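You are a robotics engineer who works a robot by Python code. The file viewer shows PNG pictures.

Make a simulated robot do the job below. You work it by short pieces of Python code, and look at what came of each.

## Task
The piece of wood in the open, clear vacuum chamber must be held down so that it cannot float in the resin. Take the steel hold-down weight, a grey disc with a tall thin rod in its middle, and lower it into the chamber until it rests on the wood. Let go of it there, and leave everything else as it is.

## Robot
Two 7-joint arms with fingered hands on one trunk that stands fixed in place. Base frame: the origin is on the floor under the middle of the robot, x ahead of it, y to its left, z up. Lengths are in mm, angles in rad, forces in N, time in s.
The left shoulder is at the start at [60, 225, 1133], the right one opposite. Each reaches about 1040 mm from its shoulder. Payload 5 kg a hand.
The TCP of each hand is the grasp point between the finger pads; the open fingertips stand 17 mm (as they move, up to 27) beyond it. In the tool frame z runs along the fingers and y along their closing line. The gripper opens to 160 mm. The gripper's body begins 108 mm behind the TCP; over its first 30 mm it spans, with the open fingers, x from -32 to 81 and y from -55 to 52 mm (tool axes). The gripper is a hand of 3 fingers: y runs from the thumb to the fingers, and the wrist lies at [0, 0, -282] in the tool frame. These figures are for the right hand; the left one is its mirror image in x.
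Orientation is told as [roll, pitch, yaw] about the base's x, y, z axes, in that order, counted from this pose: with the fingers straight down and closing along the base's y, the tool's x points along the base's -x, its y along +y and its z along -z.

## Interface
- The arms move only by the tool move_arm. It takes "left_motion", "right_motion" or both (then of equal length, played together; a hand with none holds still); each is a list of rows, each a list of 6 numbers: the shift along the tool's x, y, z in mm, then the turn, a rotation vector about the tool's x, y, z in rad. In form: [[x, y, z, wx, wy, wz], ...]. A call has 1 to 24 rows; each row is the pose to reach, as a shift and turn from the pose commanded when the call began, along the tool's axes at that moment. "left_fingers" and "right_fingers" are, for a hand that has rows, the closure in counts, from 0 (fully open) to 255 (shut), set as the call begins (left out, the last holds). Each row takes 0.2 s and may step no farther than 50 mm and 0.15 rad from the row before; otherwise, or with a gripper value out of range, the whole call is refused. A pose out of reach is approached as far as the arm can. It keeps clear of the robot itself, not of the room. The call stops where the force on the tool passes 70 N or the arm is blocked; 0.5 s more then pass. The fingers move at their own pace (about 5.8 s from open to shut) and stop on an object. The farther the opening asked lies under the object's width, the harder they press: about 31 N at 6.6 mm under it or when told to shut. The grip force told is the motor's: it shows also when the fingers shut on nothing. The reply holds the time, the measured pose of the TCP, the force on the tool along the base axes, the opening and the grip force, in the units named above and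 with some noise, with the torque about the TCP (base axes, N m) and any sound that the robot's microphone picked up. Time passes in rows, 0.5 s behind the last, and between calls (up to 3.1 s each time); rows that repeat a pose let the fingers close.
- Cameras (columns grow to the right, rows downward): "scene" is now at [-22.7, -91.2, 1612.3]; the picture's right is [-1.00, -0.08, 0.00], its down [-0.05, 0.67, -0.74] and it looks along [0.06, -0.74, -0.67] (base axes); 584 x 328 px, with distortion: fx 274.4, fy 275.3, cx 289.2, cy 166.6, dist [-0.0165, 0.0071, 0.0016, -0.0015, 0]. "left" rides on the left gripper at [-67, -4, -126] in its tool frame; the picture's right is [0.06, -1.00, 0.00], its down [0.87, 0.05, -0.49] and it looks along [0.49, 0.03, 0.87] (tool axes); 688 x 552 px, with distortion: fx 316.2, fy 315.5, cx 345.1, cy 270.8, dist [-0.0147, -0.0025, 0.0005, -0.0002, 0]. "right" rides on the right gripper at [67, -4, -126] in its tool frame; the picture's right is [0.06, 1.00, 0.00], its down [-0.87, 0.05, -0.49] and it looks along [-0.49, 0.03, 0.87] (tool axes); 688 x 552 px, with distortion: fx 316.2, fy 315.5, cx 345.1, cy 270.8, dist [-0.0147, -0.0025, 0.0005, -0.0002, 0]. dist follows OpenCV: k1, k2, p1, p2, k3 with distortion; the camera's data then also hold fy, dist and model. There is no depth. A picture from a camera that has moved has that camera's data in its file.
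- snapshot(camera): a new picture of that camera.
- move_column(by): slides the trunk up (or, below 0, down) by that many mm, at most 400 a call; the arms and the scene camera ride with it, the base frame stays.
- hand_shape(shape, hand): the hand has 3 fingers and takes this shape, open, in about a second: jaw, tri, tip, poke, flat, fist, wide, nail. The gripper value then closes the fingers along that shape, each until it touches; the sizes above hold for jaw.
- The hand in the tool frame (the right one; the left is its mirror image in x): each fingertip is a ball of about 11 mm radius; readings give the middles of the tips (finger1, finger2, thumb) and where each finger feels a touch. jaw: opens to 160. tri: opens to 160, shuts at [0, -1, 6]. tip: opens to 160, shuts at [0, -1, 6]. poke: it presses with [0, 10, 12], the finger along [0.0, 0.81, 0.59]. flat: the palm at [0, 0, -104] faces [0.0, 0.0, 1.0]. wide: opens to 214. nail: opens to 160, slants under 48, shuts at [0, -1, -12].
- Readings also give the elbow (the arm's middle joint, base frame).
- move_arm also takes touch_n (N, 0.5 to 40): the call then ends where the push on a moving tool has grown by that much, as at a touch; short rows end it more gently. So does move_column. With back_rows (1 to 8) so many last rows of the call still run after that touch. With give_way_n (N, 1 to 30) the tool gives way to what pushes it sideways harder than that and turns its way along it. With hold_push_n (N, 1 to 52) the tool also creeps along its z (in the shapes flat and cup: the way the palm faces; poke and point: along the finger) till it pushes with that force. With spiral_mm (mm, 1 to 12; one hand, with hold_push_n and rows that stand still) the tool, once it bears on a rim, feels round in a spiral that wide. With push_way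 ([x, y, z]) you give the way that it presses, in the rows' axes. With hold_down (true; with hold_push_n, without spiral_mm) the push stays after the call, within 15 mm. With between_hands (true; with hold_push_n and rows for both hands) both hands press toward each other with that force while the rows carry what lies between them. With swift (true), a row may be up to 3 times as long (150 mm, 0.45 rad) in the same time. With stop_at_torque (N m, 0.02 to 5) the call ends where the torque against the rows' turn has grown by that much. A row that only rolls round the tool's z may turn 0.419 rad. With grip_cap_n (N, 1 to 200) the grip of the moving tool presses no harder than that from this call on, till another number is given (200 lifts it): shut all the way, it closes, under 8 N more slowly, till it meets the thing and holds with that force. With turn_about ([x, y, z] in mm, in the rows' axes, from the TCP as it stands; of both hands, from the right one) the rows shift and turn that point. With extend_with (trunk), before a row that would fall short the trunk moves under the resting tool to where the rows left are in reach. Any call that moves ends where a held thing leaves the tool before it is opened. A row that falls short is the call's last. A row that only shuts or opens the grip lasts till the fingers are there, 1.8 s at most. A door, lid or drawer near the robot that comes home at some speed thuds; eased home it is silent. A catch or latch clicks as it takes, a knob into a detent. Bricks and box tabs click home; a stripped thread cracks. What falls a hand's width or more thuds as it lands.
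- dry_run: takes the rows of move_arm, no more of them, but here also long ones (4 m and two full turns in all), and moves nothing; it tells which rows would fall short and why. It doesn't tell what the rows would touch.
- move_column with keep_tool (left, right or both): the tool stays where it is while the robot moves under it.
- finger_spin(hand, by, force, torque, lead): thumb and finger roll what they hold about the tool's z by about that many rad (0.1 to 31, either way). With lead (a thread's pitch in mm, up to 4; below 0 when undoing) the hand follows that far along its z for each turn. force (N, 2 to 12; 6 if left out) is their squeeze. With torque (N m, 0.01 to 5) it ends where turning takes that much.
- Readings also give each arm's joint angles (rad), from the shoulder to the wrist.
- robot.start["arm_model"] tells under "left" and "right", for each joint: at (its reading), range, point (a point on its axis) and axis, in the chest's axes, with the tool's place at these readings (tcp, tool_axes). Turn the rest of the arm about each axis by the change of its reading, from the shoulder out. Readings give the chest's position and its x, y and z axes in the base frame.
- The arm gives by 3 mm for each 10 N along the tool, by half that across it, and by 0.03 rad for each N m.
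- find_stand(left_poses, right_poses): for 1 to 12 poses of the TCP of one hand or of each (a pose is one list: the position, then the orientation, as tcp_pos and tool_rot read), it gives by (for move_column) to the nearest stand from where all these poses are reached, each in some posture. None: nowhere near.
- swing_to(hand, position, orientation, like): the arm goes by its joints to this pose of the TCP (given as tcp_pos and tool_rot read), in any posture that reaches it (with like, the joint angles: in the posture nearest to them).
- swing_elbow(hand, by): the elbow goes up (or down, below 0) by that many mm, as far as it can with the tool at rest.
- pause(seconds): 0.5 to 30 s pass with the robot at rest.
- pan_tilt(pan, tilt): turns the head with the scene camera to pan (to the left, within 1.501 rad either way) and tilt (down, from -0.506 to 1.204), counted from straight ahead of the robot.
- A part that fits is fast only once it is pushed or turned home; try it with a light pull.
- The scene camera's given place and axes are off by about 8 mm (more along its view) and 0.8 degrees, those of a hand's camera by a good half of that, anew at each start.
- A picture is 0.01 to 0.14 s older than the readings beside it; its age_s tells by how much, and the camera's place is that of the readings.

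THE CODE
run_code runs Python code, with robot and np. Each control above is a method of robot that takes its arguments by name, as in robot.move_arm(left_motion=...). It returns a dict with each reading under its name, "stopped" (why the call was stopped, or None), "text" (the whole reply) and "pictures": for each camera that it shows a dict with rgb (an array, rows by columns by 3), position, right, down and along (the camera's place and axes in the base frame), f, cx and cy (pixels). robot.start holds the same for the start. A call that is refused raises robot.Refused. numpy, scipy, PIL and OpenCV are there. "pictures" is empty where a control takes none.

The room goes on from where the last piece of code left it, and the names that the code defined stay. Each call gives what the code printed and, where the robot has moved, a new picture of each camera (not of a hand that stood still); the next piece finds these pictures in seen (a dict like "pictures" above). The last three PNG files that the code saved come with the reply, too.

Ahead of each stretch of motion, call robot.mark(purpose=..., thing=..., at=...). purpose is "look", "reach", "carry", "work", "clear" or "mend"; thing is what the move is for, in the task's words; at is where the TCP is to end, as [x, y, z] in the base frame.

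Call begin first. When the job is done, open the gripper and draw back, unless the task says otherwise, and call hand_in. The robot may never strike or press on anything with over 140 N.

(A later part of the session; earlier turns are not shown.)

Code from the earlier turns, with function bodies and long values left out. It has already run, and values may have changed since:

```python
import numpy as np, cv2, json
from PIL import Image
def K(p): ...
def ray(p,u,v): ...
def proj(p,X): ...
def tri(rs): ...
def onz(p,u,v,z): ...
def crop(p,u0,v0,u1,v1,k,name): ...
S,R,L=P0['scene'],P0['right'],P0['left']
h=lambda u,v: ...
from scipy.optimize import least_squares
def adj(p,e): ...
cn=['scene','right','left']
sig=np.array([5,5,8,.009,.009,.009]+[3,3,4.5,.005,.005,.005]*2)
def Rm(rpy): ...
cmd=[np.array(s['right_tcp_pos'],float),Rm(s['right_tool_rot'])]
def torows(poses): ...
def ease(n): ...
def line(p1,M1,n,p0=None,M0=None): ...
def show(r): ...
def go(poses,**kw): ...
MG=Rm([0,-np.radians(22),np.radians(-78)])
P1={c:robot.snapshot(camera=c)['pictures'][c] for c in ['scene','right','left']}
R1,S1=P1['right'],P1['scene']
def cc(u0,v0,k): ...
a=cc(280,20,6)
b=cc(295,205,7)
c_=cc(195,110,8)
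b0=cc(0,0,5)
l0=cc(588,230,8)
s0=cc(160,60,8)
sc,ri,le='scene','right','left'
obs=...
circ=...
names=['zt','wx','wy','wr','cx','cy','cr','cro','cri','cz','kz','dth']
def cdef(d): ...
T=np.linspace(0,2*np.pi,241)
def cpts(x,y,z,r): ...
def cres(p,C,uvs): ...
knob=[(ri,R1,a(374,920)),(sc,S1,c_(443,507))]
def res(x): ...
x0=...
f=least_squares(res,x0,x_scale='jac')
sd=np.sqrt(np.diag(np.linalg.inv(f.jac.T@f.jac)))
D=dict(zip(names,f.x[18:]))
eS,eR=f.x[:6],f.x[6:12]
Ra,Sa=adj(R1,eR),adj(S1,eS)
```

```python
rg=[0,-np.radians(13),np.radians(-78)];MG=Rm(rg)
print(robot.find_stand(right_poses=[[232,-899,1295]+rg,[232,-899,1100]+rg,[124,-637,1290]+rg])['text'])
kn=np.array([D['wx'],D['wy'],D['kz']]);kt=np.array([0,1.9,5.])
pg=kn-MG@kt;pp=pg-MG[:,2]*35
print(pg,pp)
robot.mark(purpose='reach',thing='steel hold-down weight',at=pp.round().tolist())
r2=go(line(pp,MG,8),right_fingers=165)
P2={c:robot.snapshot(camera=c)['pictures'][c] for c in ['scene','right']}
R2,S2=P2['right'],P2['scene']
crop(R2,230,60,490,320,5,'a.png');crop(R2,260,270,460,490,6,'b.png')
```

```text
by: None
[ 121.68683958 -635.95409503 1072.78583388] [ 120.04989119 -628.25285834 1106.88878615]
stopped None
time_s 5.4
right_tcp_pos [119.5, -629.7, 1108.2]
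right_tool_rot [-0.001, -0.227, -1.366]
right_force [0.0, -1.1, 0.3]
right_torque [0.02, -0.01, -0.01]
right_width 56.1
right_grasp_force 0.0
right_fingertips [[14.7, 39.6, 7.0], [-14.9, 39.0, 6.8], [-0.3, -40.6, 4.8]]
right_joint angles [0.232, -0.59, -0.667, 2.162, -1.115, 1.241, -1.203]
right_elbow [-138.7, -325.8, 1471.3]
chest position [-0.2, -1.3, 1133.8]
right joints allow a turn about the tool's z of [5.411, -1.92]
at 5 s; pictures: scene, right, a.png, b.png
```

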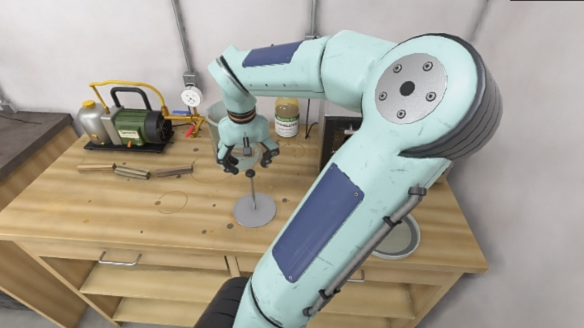

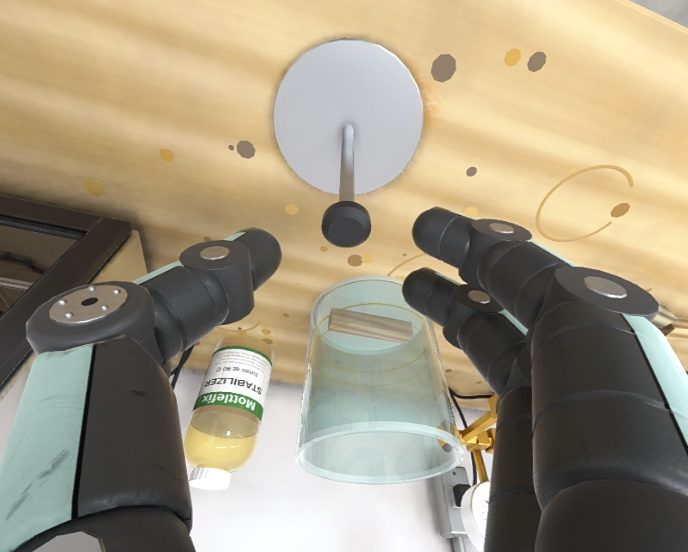

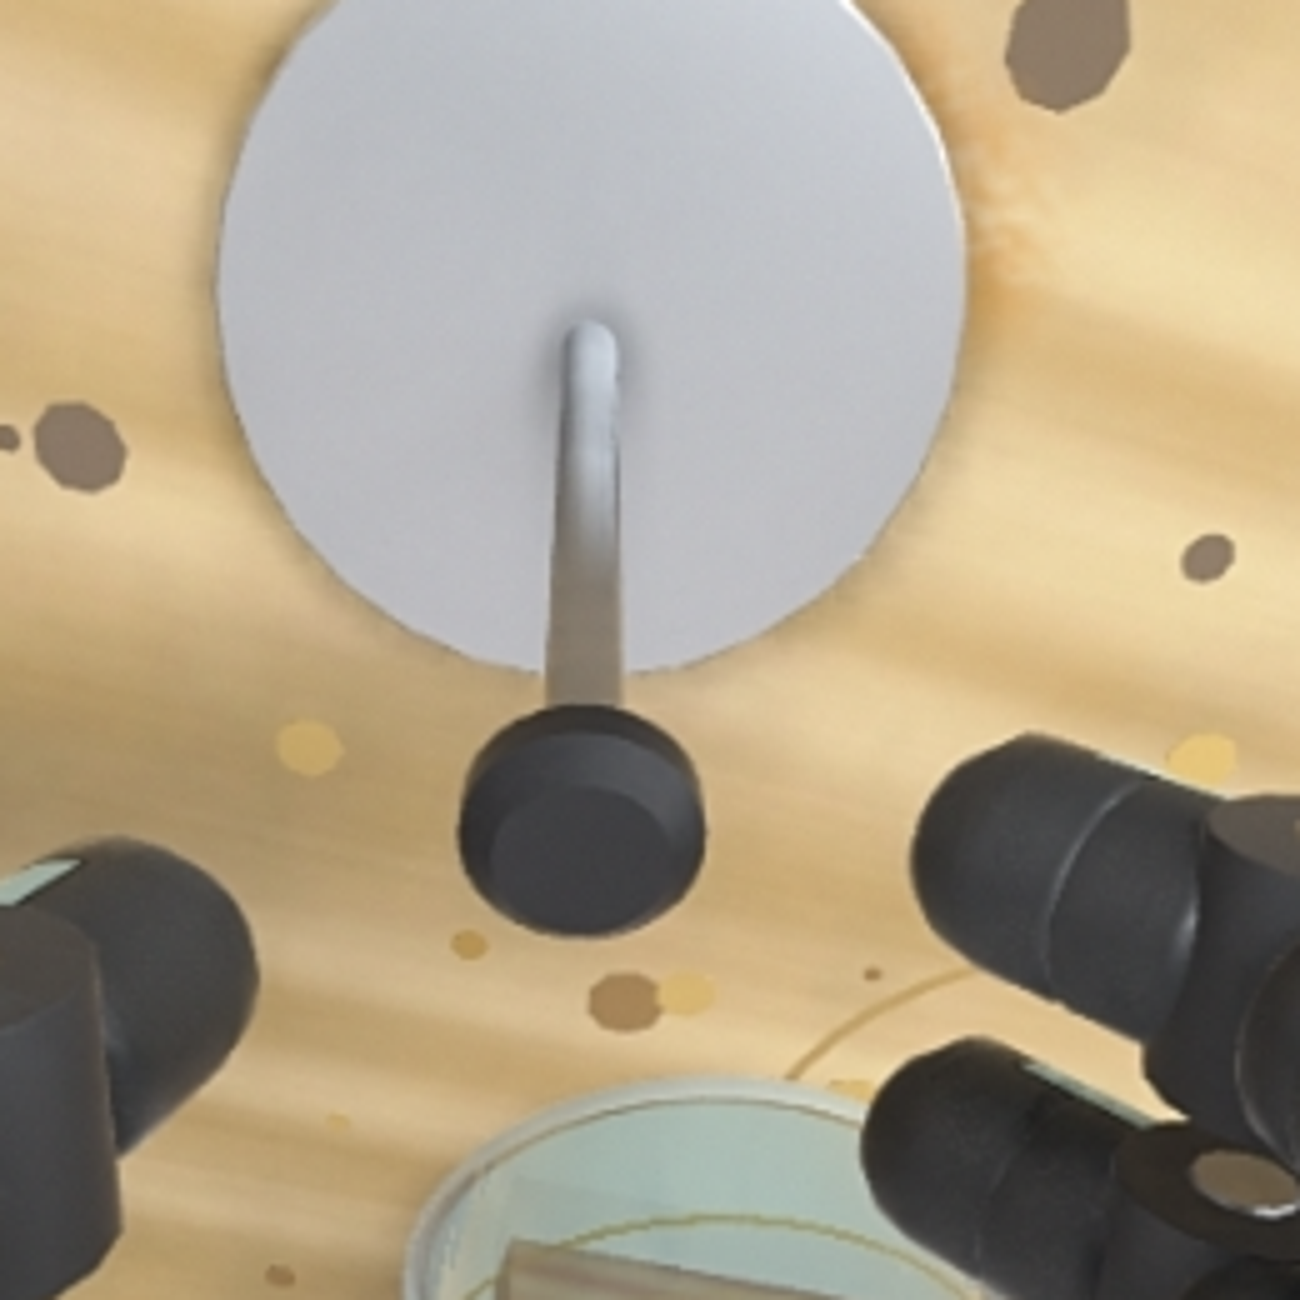

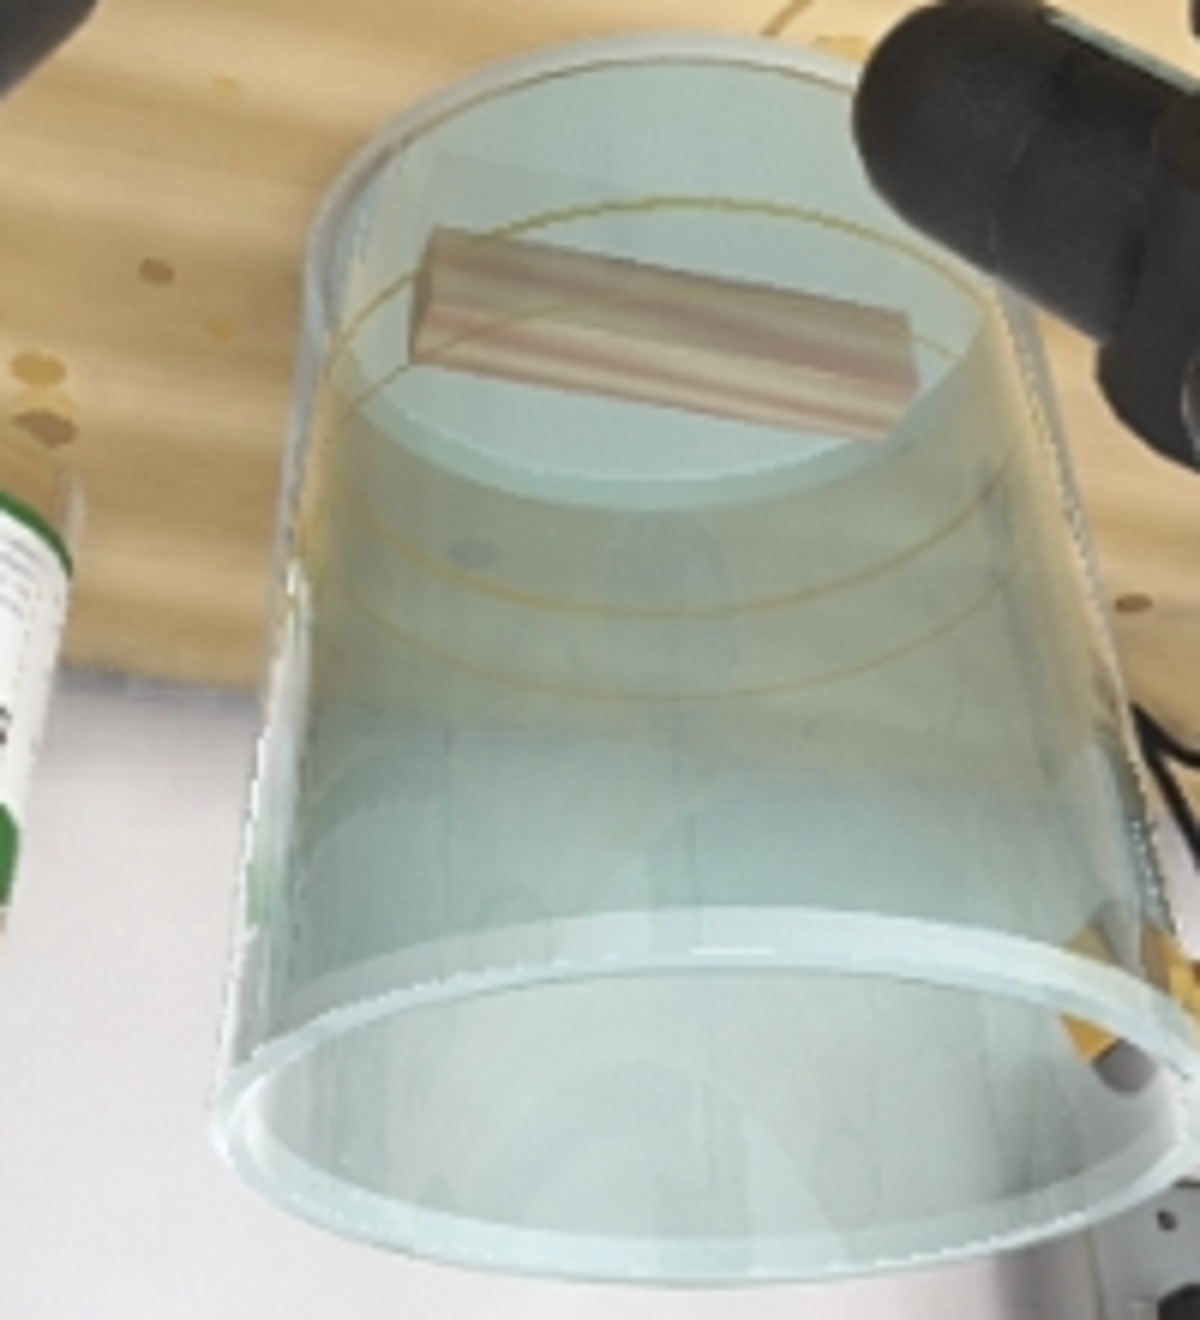

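```python
a2=cc(230,60,5);b2=cc(260,270,6)
obs[0].append((ri,R2,(620,209.5)));obs[2].append((ri,R2,(536.5,61)));obs[3].append((ri,R2,a2(1208,557)));obs[5].append((ri,R2,(512.3,57)))
obs[9].append((ri,R2,a2(1067,40)));obs[10].append((ri,R2,a2(80,446)));obs[11].append((ri,R2,a2(309,747)));obs[12].append((ri,R2,a2(872,974)))
obs.append([(ri,R1,a(283,1037)),(ri,R2,a2(469,944)),(sc,S1,c_(513,537))])
obs.append([(ri,R1,b(938,643)),(ri,R2,b2(1133,603))])
obs.append([(ri,R1,b(13,303)),(ri,R2,b2(155,270)),(sc,S1,c_(608,337))])
circ+=[(ri,R2,[a2(*q) for q in [(333,0),(245,130),(217,280),(245,440),(370,608),(520,673),(690,665),(870,550),(950,390),(966,250),(925,105)]],'disc'),
(ri,R2,[b2(*q) for q in [(680,30),(520,58),(390,130),(780,38)]],'base'),
(ri,R2,[b2(*q) for q in [(210,1125),(290,1212),(450,1265),(690,1284),(950,1263),(1130,1207)]],'rimo'),
(ri,R2,[b2(*q) for q in [(700,967),(480,990),(320,1047),(240,1120),(330,1197),(480,1238),(690,1252),(950,1232),(1120,1177),(1178,1120),(1080,1025),(920,983)]],'rimi'),
(ri,R2,[a2(*q) for q in [(490,858),(520,806),(580,786),(640,806),(671,858)]],'ktop'),
(ri,R1,[a(*q) for q in [(305,945),(330,903),(375,889),(420,905)]],'ktop'),
(ri,R2,[a2(*q) for q in [(458,835),(500,760),(583,733),(665,760),(706,835),(500,912),(665,912)]],'kband'),
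(ri,R1,[a(*q) for q in [(281,928),(375,851),(467,928)]],'kband'),
(ri,R2,[a2(*q) for q in [(583,703),(520,717),(650,720)]],'klow'),
(ri,R1,[a(*q) for q in [(377,828),(325,842),(425,843)]],'klow')]
names=['zt','wx','wy','wr','cx','cy','cr','cro','cri','cz','kz','dth','ktz','ktr','kr','klz']
def cdef(d): return dict(disc=(d['wx'],d['wy'],d['zt']+d['dth'],d['wr']),base=(d['cx'],d['cy'],d['zt'],d['cr']),rimo=(d['cx'],d['cy'],d['cz'],d['cro']),rimi=(d['cx'],d['cy'],d['cz'],d['cri']),ktop=(d['wx'],d['wy'],d['ktz'],d['ktr']),kband=(d['wx'],d['wy'],d['kz'],d['kr']),klow=(d['wx'],d['wy'],d['klz'],d['kr']))
knob=[]
x0=np.r_[np.zeros(18),905,124,-637,69,232,-898,89,90,81,1104,1070,6,1075,10,14,1064,np.concatenate([onz(o[0][1],*o[0][2],905)[:2] for o in obs])]
f=least_squares(res,x0,x_scale='jac');sd=np.sqrt(np.diag(np.linalg.inv(f.jac.T@f.jac)))
print(f.cost,len(f.fun),f.x[:18].round(4));D=dict(zip(names,f.x[18:]))
for i,n in enumerate(names): print(n,round(D[n],1),round(sd[18+i],1))
eS,eR=f.x[:6],f.x[6:12]
sn=[robot.snapshot(camera='right') for _ in range(4)]
print([q['pictures']['right']['position'] for q in sn],R2['position'],[q.get('right_tcp_pos') for q in sn])
tp=np.array(r2['right_tcp_pos'])+np.array(r2['right_fingertips'])@Rm(r2['right_tool_rot']).T
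im=cv2.resize(R2['rgb'][180:340,200:500],None,fx=4,fy=4,interpolation=cv2.INTER_CUBIC)
for p,col in ((R2,(255,0,0)),(adj(R2,eR),(0,255,0))):
    for t in tp:
        u,v=proj(p,t)[0];rr=11*316/((t-p['position'])@p['along'])
        cv2.circle(im,(int((u-200+.5)*4),int((v-180+.5)*4)),int(rr*4),col,1)
Image.fromarray(im).save('a.png')
for th in (13,15,17,19):
    g=[0,-np.radians(th),np.radians(-78)]
    print(th,[robot.find_stand(right_poses=[p+g])['text'] for p in ([232,-899,1295],[232,-899,1280],[232,-899,1100],[124,-637,1290])])
```

```text
81.75013674666152 253 [ 0.4372  4.6621  1.6947 -0.0101  0.008  -0.0034  2.6635  0.0842 -1.4561
 -0.0074  0.0037  0.0012 -0.2638  2.0706 -1.7597 -0.0042  0.0024  0.0012]
zt 909.0 1.9
wx 124.8 0.8
wy -634.9 1.2
wr 68.8 0.3
cx 233.3 1.5
cy -895.2 2.0
cr 88.4 0.8
cro 90.6 0.5
cri 81.4 0.4
cz 1106.4 1.9
kz 1073.0 1.5
dth 6.0 1.1
ktz 1077.1 1.5
ktr 9.9 0.2
kr 13.7 0.2
klz 1066.8 1.5
[array([  96.9, -538.5, 1216.7]), array([  96.9, -538.5, 1216.7]), array([  96.9, -538.5, 1216.7]), array([  96.9, -538.5, 1216.7])] [  96.9 -538.5 1216.7] [None, None, None, None]
13 ['by: None', 'by: None', 'by: 0.0', 'by: 0.0']
15 ['by: None', 'by: None', 'by: 0.0', 'by: 0.0']
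17 ['by: None', 'by: None', 'by: 0.0', 'by: 0.0']
19 ['by: None', 'by: None', 'by: 0.0', 'by: 0.0']
at 5 s; pictures: scene, a.png
```

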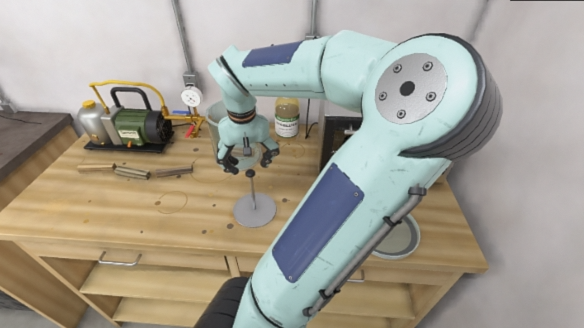

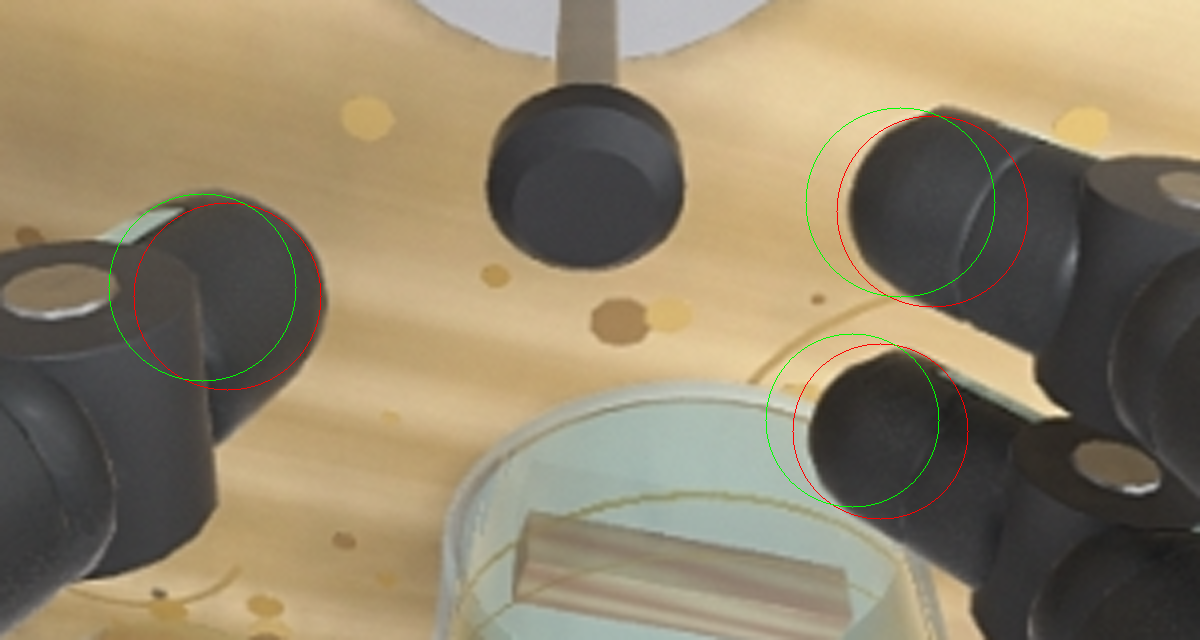

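```python
t4=cc(200,180,4)
tipobs=[(R2,tp[0],t4(947,208)),(R2,tp[1],t4(897,434)),(R2,tp[2],t4(229,291))]
pics=[R,R1,R2]
def res(x):
    r=list(x[:18]/sig);d=dict(zip(names,x[18:]));n=18+len(names);m=n+2*len(obs)
    r+=list(x[m:]/np.tile([.6,.6,.6,.002,.002,.002],len(pics)))
    def A(c,p):
        e=x[6*cn.index(c):6*cn.index(c)+6]
        for j,q in enumerate(pics):
            if q is p: e=e+x[m+6*j:m+6*j+6]
        return adj(p,e)
    for i,ob in enumerate(obs):
        X=[x[n+2*i],x[n+1+2*i],d['zt']]
        for c,p,uv in ob: r+=list((proj(A(c,p),X)[0]-uv)/.5)
    for c,p,uvs,nm in circ: r+=list(cres(A(c,p),cdef(d)[nm],uvs)/.7)
    for p,X,uv in tipobs: r+=list((proj(adj(p,x[6:12]),X)[0]-uv)/1.5)
    r.append((d['dth']-6)/3)
    return np.array(r)
f=least_squares(res,np.r_[f.x,np.zeros(18)],x_scale='jac');sd=np.sqrt(np.diag(np.linalg.inv(f.jac.T@f.jac)))
print(f.cost,len(f.fun),f.x[:18].round(4),f.x[-18:].round(4));D=dict(zip(names,f.x[18:]))
for i,n in enumerate(names): print(n,round(D[n],1),round(sd[18+i],1))
eS,eR=f.x[:6],f.x[6:12]
for th in (13,15,17):
  M=Rm([0,-np.radians(th),np.radians(-78)])
  for z in (1235,1255,1275,1295):
    ps=[(np.array(p,float),M) for p in [[124,-637,1070],[135,-670,z],[232,-896,z],[232,-896,1040]]]
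    print(th,z,robot.dry_run(right_motion=torows(ps))['text'].split('\n')[0])
```

```text
85.84955584760426 277 [ 0.4525  5.3549  4.3662 -0.0106  0.0128 -0.0011 -0.6658 -0.7277  3.2404
 -0.0049 -0.0006  0.0038  1.3389  2.0096 -0.6015 -0.0022  0.0009  0.0031] [ 0.3745 -0.0657 -0.4879  0.0022  0.0002  0.0009  0.5786 -0.1899  0.3033
 -0.001   0.     -0.0004 -0.2766  0.2173  0.2253 -0.002   0.0009  0.0005]
zt 903.2 2.0
wx 121.6 0.7
wy -639.1 1.3
wr 69.0 0.4
cx 229.3 1.3
cy -900.7 2.2
cr 88.4 0.8
cro 90.8 0.6
cri 81.6 0.5
cz 1101.8 1.5
kz 1068.4 1.6
dth 6.3 1.1
ktz 1072.4 1.7
ktr 9.9 0.2
kr 13.8 0.2
klz 1062.2 1.7
13 1235 every row is in reach
13 1255 every row is in reach
13 1275 every row is in reach
13 1295 right hand would fall short: row 3 (row 3: the arm is stretched; short by 8.0 mm and 0.0 rad; another posture of the arm reaches the last pose; with extend_with the robot looks for a place from which the rows are in reach)
15 1235 every row is in reach
15 1255 every row is in reach
15 1275 every row is in reach
15 1295 every row is in reach
17 1235 every row is in reach
17 1255 every row is in reach
17 1275 every row is in reach
17 1295 every row is in reach
at 5 s; pictures: scene
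```

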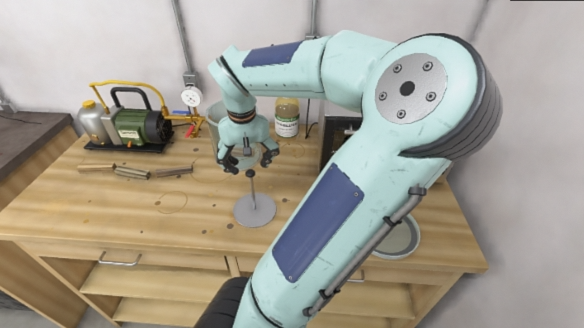

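```python
kn=np.array([121.9,-638.2,1066.2]);pg=kn-MG@kt
off=np.array(r2['right_tcp_pos'])-cmd[0];print(off)
pg=pg-.5*off
robot.mark(purpose='reach',thing='steel hold-down weight',at=pg.round().tolist())
r3=go(line(pg,MG,4),right_fingers=198)
R3=r3['pictures']['right'] if 'right' in r3['pictures'] else robot.snapshot(camera='right')['pictures']['right']
r4=go([(pg,MG)]*2,right_fingers=255)
print(r4['text'])
R4=robot.snapshot(camera='right')['pictures']['right']
crop(R3,230,100,490,360,4,'a.png');crop(R4,230,100,490,360,4,'b.png')
```

```text
[-0.54989119 -1.44714166  1.31121385]
stopped None
time_s 6.6
right_tcp_pos [118.6, -637.5, 1071.3]
right_tool_rot [-0.001, -0.227, -1.366]
right_force [0.3, 0.3, 0.0]
right_torque [0.0, -0.03, 0.0]
right_width 35.6
right_grasp_force 0.0
right_fingertips [[15.0, 29.1, 5.3], [-15.5, 29.1, 5.5], [0.1, -30.0, 4.4]]
right_joint angles [0.195, -0.55, -0.775, 2.206, -1.115, 1.107, -1.143]
right_elbow [-129.8, -335.2, 1472.2]
chest position [-0.2, -1.5, 1133.8]
right joints allow a turn about the tool's z of [5.236, -1.92]
stopped None
time_s 8.5
right_tcp_pos [118.4, -637.5, 1071.1]
right_tool_rot [-0.001, -0.227, -1.366]
right_force [-1.2, 0.3, 0.0]
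right_torque [0.03, -0.05, 0.01]
right_width 17.1
right_grasp_force 24.9
right_fingertips [[15.0, 18.3, 5.5], [-14.9, 20.1, 5.6], [0.6, -18.9, 4.6]]
right_joint angles [0.195, -0.55, -0.775, 2.208, -1.115, 1.105, -1.141]
right_elbow [-129.8, -335.2, 1472.2]
chest position [-0.3, -1.5, 1133.8]
left_mean force [0.2, 0.12, -0.14]
right_mean force [-0.37, -0.1, 0.19]
right_touch [[9.9, 12.0, 6.3], [-11.1, 14.1, 5.0], [-1.4, -10.7, 5.1]]
right joints allow a turn about the tool's z of [5.236, -1.92]
time_s: 8.5
left_tcp_pos: [447.5, -51.9, 1352.6]
left_tool_rot: [0.0, -0.002, -0.001]
left_force: [0.5, -0.3, -0.2]
left_mean force: [0.2, 0.12, -0.14]
left_torque: [0.02, 0.0, 0.05]
left_width: 159.9
left_grasp_force: 0.0
left_shape: jaw
left_fingertips: [[-15.5, 91.1, 5.9], [15.2, 91.6, 5.4], [0.0, -92.1, 5.1]]
left_joint angles: [-0.913, 0.503, -0.131, 1.063, -1.035, 2.309, 1.489]
left_elbow: [203.2, 171.4, 1506.5]
right_tcp_pos: [118.4, -637.5, 1071.1]
right_tool_rot: [-0.001, -0.227, -1.366]
right_force: [-1.2, 0.3, 0.0]
right_mean force: [-0.37, -0.1, 0.19]
right_torque: [0.03, -0.05, 0.01]
right_width: 17.1
right_grasp_force: 24.9
right_shape: jaw
right_fingertips: [[15.0, 18.3, 5.5], [-14.9, 20.1, 5.6], [0.6, -18.9, 4.6]]
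right_touch: [[9.9, 12.0, 6.3], [-11.1, 14.1, 5.0], [-1.4, -10.7, 5.1]]
right_joint angles: [0.195, -0.55, -0.775, 2.208, -1.115, 1.105, -1.141]
right_elbow: [-129.8, -335.2, 1472.2]
right joints allow a turn about the tool's z of: [5.236, -1.92]
trunk travel left (down, up): [-521.0, 69.0]
chest position: [-0.3, -1.5, 1133.8]
chest axes: [[1.0, -0.0002, 0.0001], [0.0002, 1.0, 0.0002], [-0.0001, -0.0002, 1.0]]
head pan, tilt: [-1.491, 0.735]
at 9 s; pictures: scene, right, a.png, b.png
```

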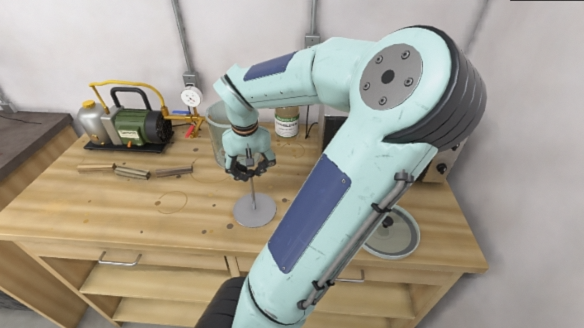

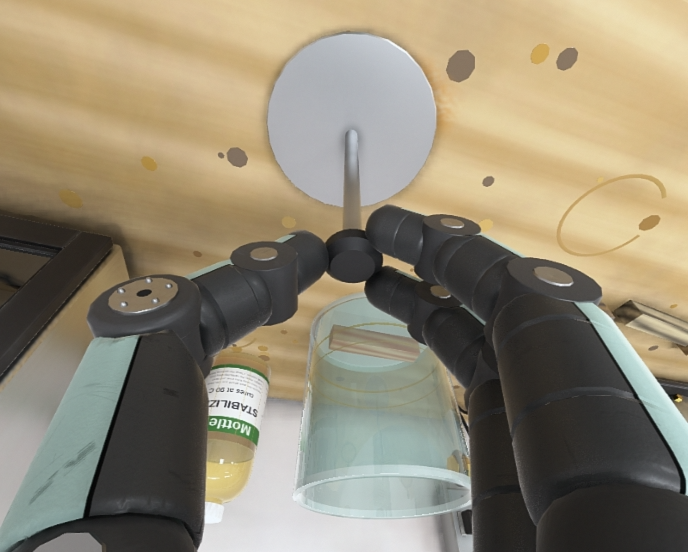

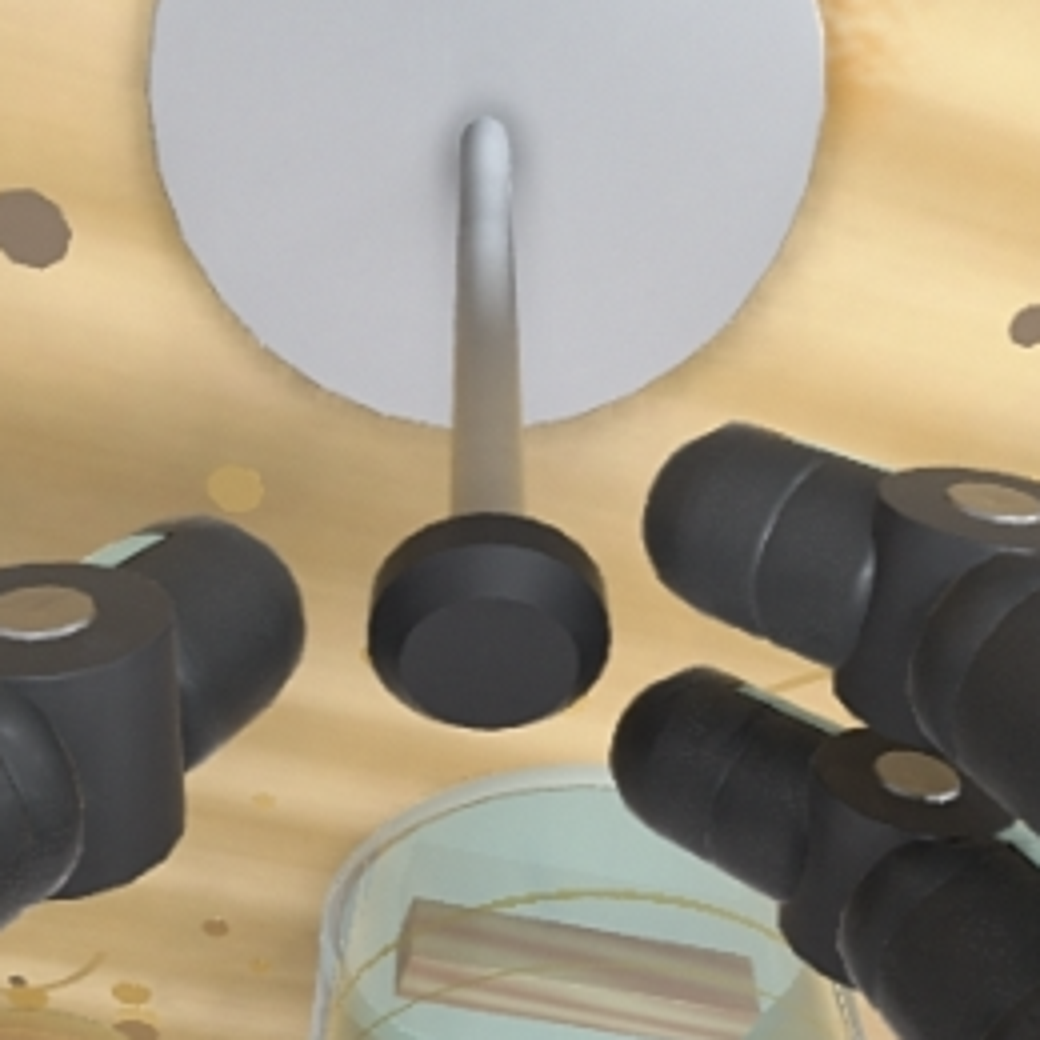

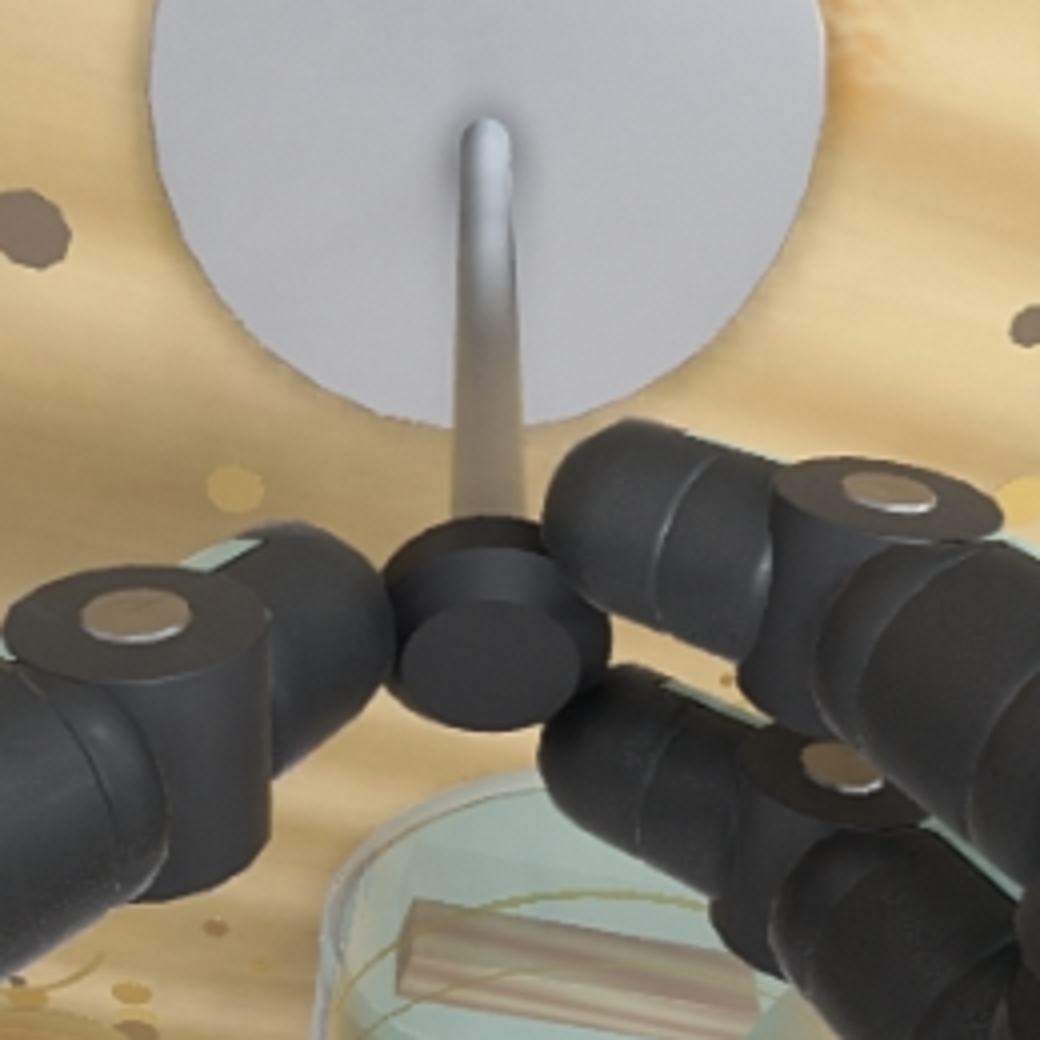

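```python
robot.mark(purpose='carry',thing='steel hold-down weight',at=(pg+[0,0,60]).round().tolist())
r5=robot.move_column(by=60);show(r5)
cmd[0]=cmd[0]+[0,0,r5['chest position'][2]-r4['chest position'][2]]
R5=robot.snapshot(camera='right')['pictures']['right'];L5=robot.snapshot(camera='left')['pictures']['left']
crop(R5,230,20,490,360,4,'a.png');crop(L5,538,230,688,430,5,'b.png')
```

```text
stopped None
time_s 9.8
right_tcp_pos [118.5, -636.6, 1131.3]
right_tool_rot [-0.002, -0.225, -1.366]
right_force [0.0, 0.7, -6.9]
right_torque [0.03, 0.0, 0.0]
right_width 16.6
right_grasp_force 31.3
right_fingertips [[15.0, 18.3, 5.5], [-14.9, 20.1, 5.6], [0.1, -18.9, 4.0]]
right_joint angles [0.19, -0.552, -0.775, 2.208, -1.121, 1.11, -1.138]
right_elbow [-129.3, -337.5, 1530.9]
chest position [0.4, 0.0, 1192.7]
right_touch [[9.5, 12.5, 7.5], [-10.5, 13.7, 5.6], [-0.1, -10.8, 5.2]]
at 10 s; pictures: scene, right, left, a.png, b.png
```

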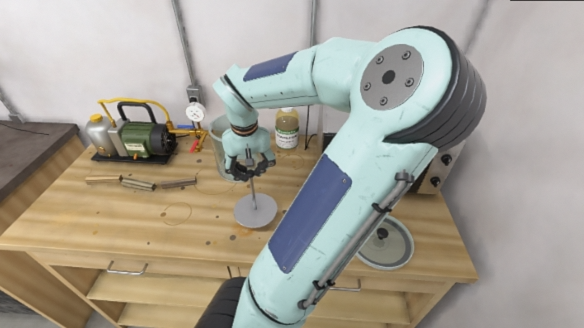

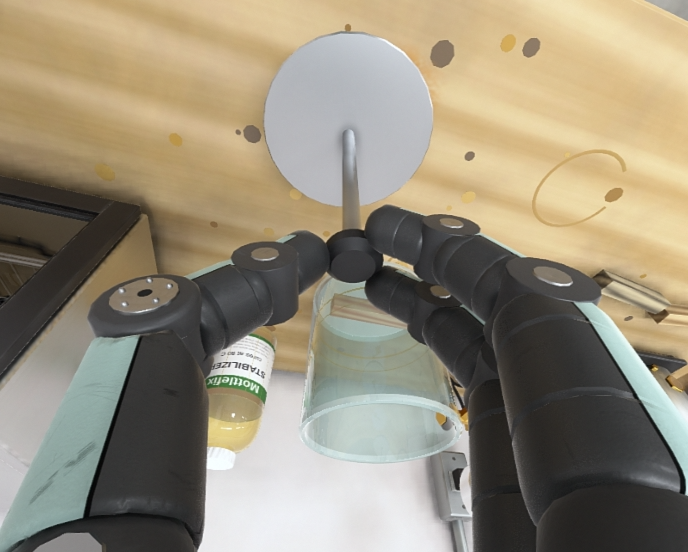

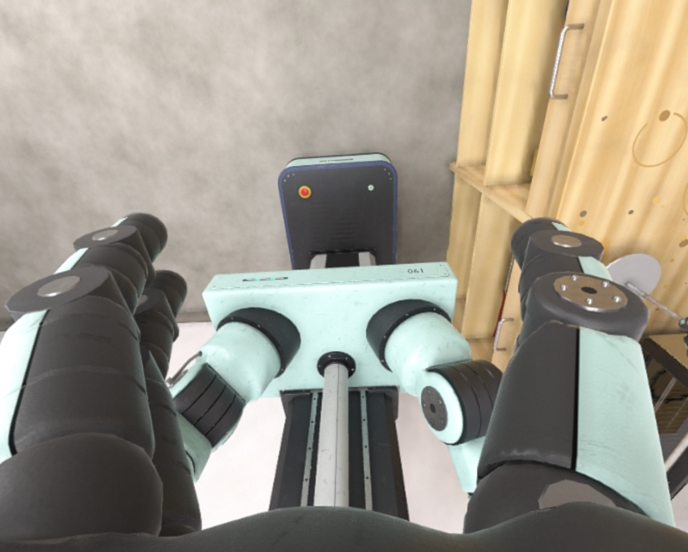

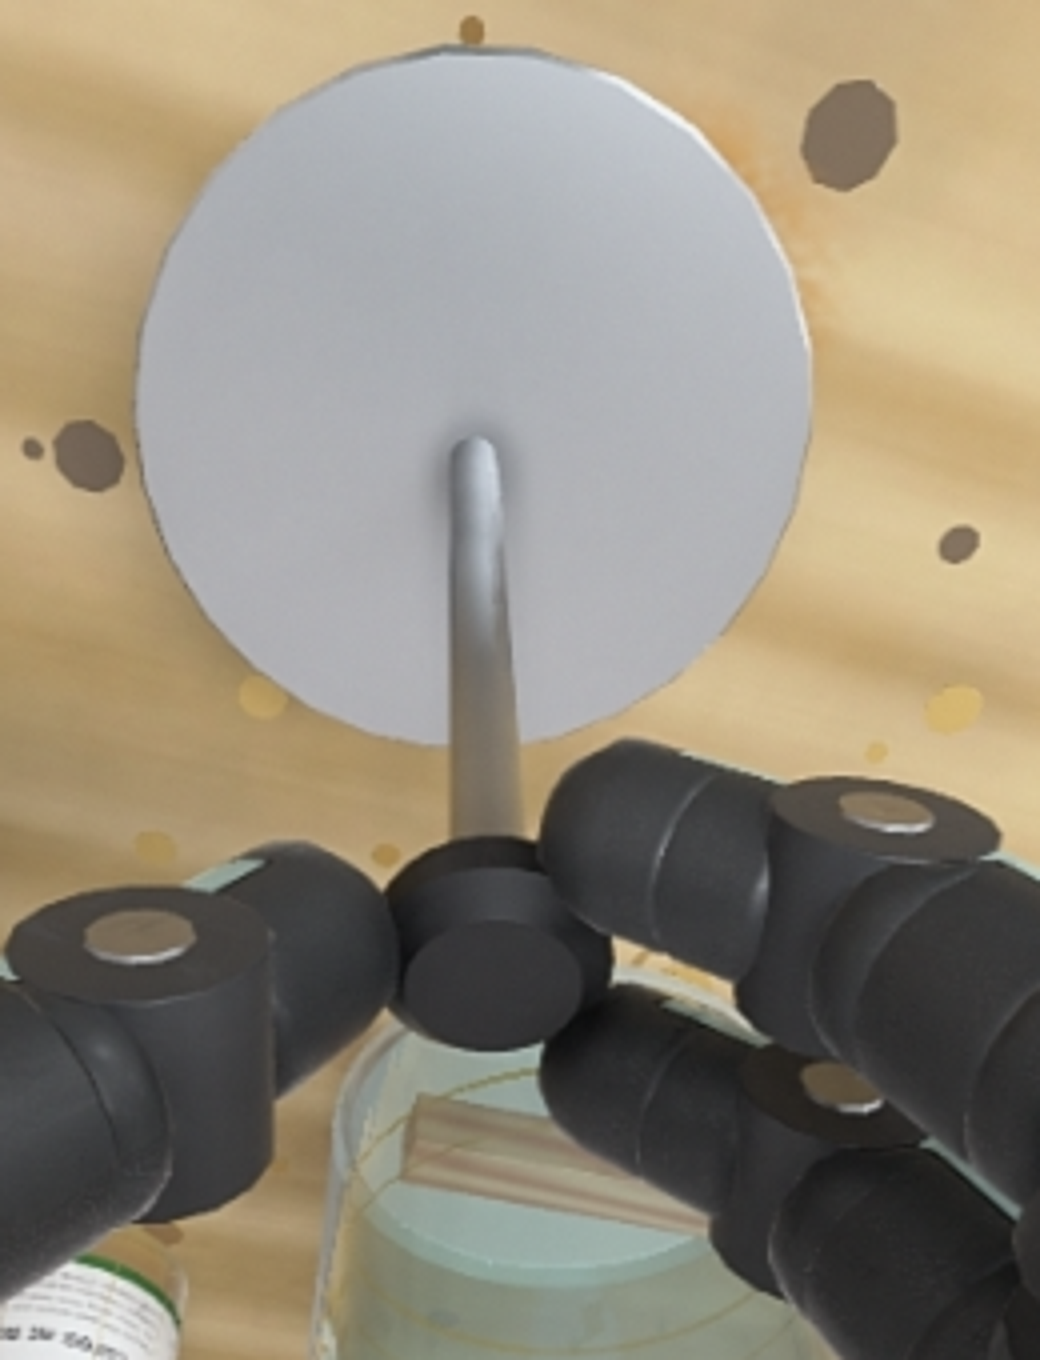

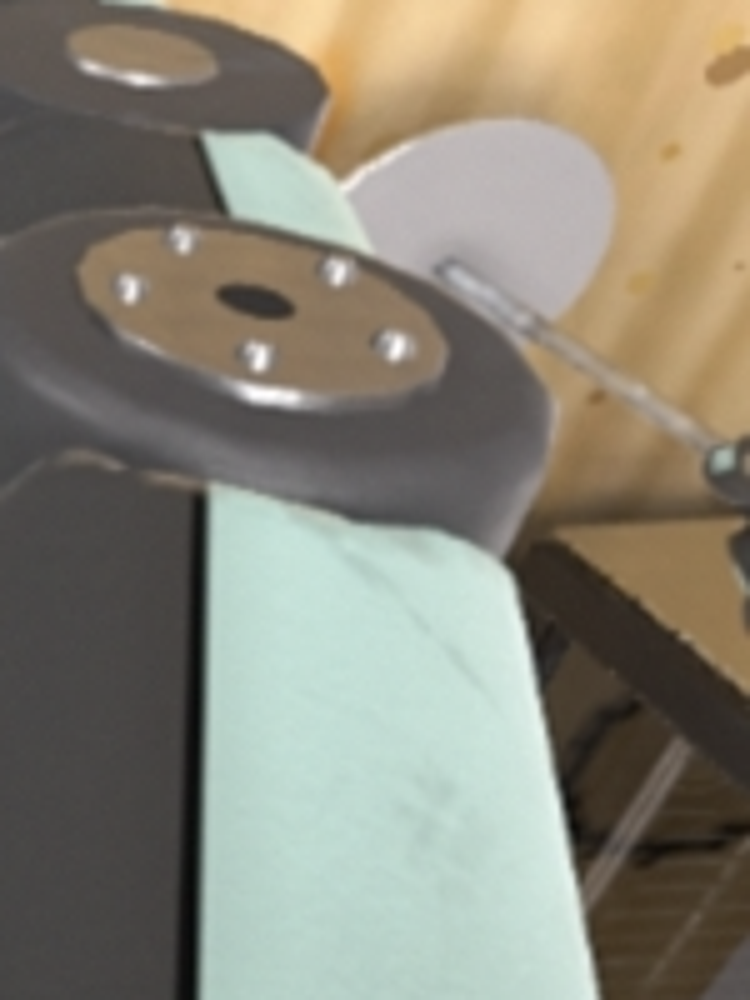

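```python
def bez(Pts,n):
    Pts=np.array(Pts,float);t=np.linspace(0,1,400)[:,None]
    B=(1-t)**3*Pts[0]+3*(1-t)**2*t*Pts[1]+3*(1-t)*t*t*Pts[2]+t**3*Pts[3]
    sl=np.r_[0,np.cumsum(np.linalg.norm(np.diff(B,axis=0),axis=1))]
    u=np.arange(1,n+1)/n;u=.1*u+.9*(3*u*u-2*u**3)
    return np.array([np.interp(u*sl[-1],sl,B[:,k]) for k in range(3)]).T
pt=np.array([228.5,-898.5,1300.]);p0=cmd[0]
path=bez([p0,[p0[0],p0[1],1320],[p0[0]+12,p0[1]-30,1312],pt],18)
for q in path: print(q.round(),'gap side',round(np.hypot(q[0]+2-229,q[1]+899)-160),'over rim',round(q[2]-168-1104))
ps=[(q,MG) for q in path]
d=robot.dry_run(right_motion=torows(ps));print(d['text'])
if d['text'].startswith('every row'):
    robot.mark(purpose='carry',thing='steel hold-down weight',at=pt.round().tolist())
    r6=go(ps)
    R6=robot.snapshot(camera='right')['pictures']['right'];S6=robot.snapshot(camera='scene')['pictures']['scene']
    crop(R6,220,0,480,300,4,'a.png');crop(S6,180,40,300,200,7,'b.png')
```

```text
[ 120. -637. 1135.] gap side 123 over rim -137
[ 120. -637. 1147.] gap side 123 over rim -125
[ 120. -637. 1164.] gap side 123 over rim -108
[ 121. -638. 1186.] gap side 122 over rim -86
[ 122. -640. 1211.] gap side 119 over rim -61
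[ 124. -645. 1239.] gap side 114 over rim -33
[ 128. -657. 1267.] gap side 102 over rim -5
[ 137. -679. 1289.] gap side 78 over rim 17
[ 149. -707. 1300.] gap side 47 over rim 28
[ 162. -738. 1304.] gap side 14 over rim 32
[ 174. -768. 1305.] gap side -19 over rim 33
[ 186. -797. 1305.] gap side -50 over rim 33
[ 197. -823. 1304.] gap side -78 over rim 32
[ 207. -847. 1303.] gap side -104 over rim 31
[ 215. -867. 1302.] gap side -126 over rim 30
[ 222. -882. 1301.] gap side -143 over rim 29
[ 226. -893. 1300.] gap side -154 over rim 28
[ 228. -898. 1300.] gap side -158 over rim 28
every row is in reach
right fingertips at the last pose, as now bent (base frame): [[243.0, -882.0, 1292.0], [251.0, -910.0, 1299.0], [209.0, -903.0, 1298.0]]
stopped None
time_s 14.7
right_tcp_pos [228.3, -898.2, 1301.9]
right_tool_rot [-0.001, -0.225, -1.366]
right_force [-0.2, 0.3, -6.1]
right_torque [-0.01, 0.01, -0.01]
right_width 16.6
right_grasp_force 31.4
right_fingertips [[15.0, 17.3, 5.6], [-14.9, 20.1, 5.6], [0.1, -18.9, 4.0]]
right_joint angles [0.794, 0.475, -1.044, 0.679, -0.12, 1.918, -2.334]
right_elbow [177.6, -499.5, 1462.5]
chest position [0.3, 0.0, 1192.5]
right_touch [[10.1, 11.6, 6.5], [-10.7, 14.5, 4.9], [-1.0, -9.7, 4.5]]
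right joints allow a turn about the tool's z of [6.109, -0.698]
at 15 s; pictures: scene, right, a.png, b.png
```

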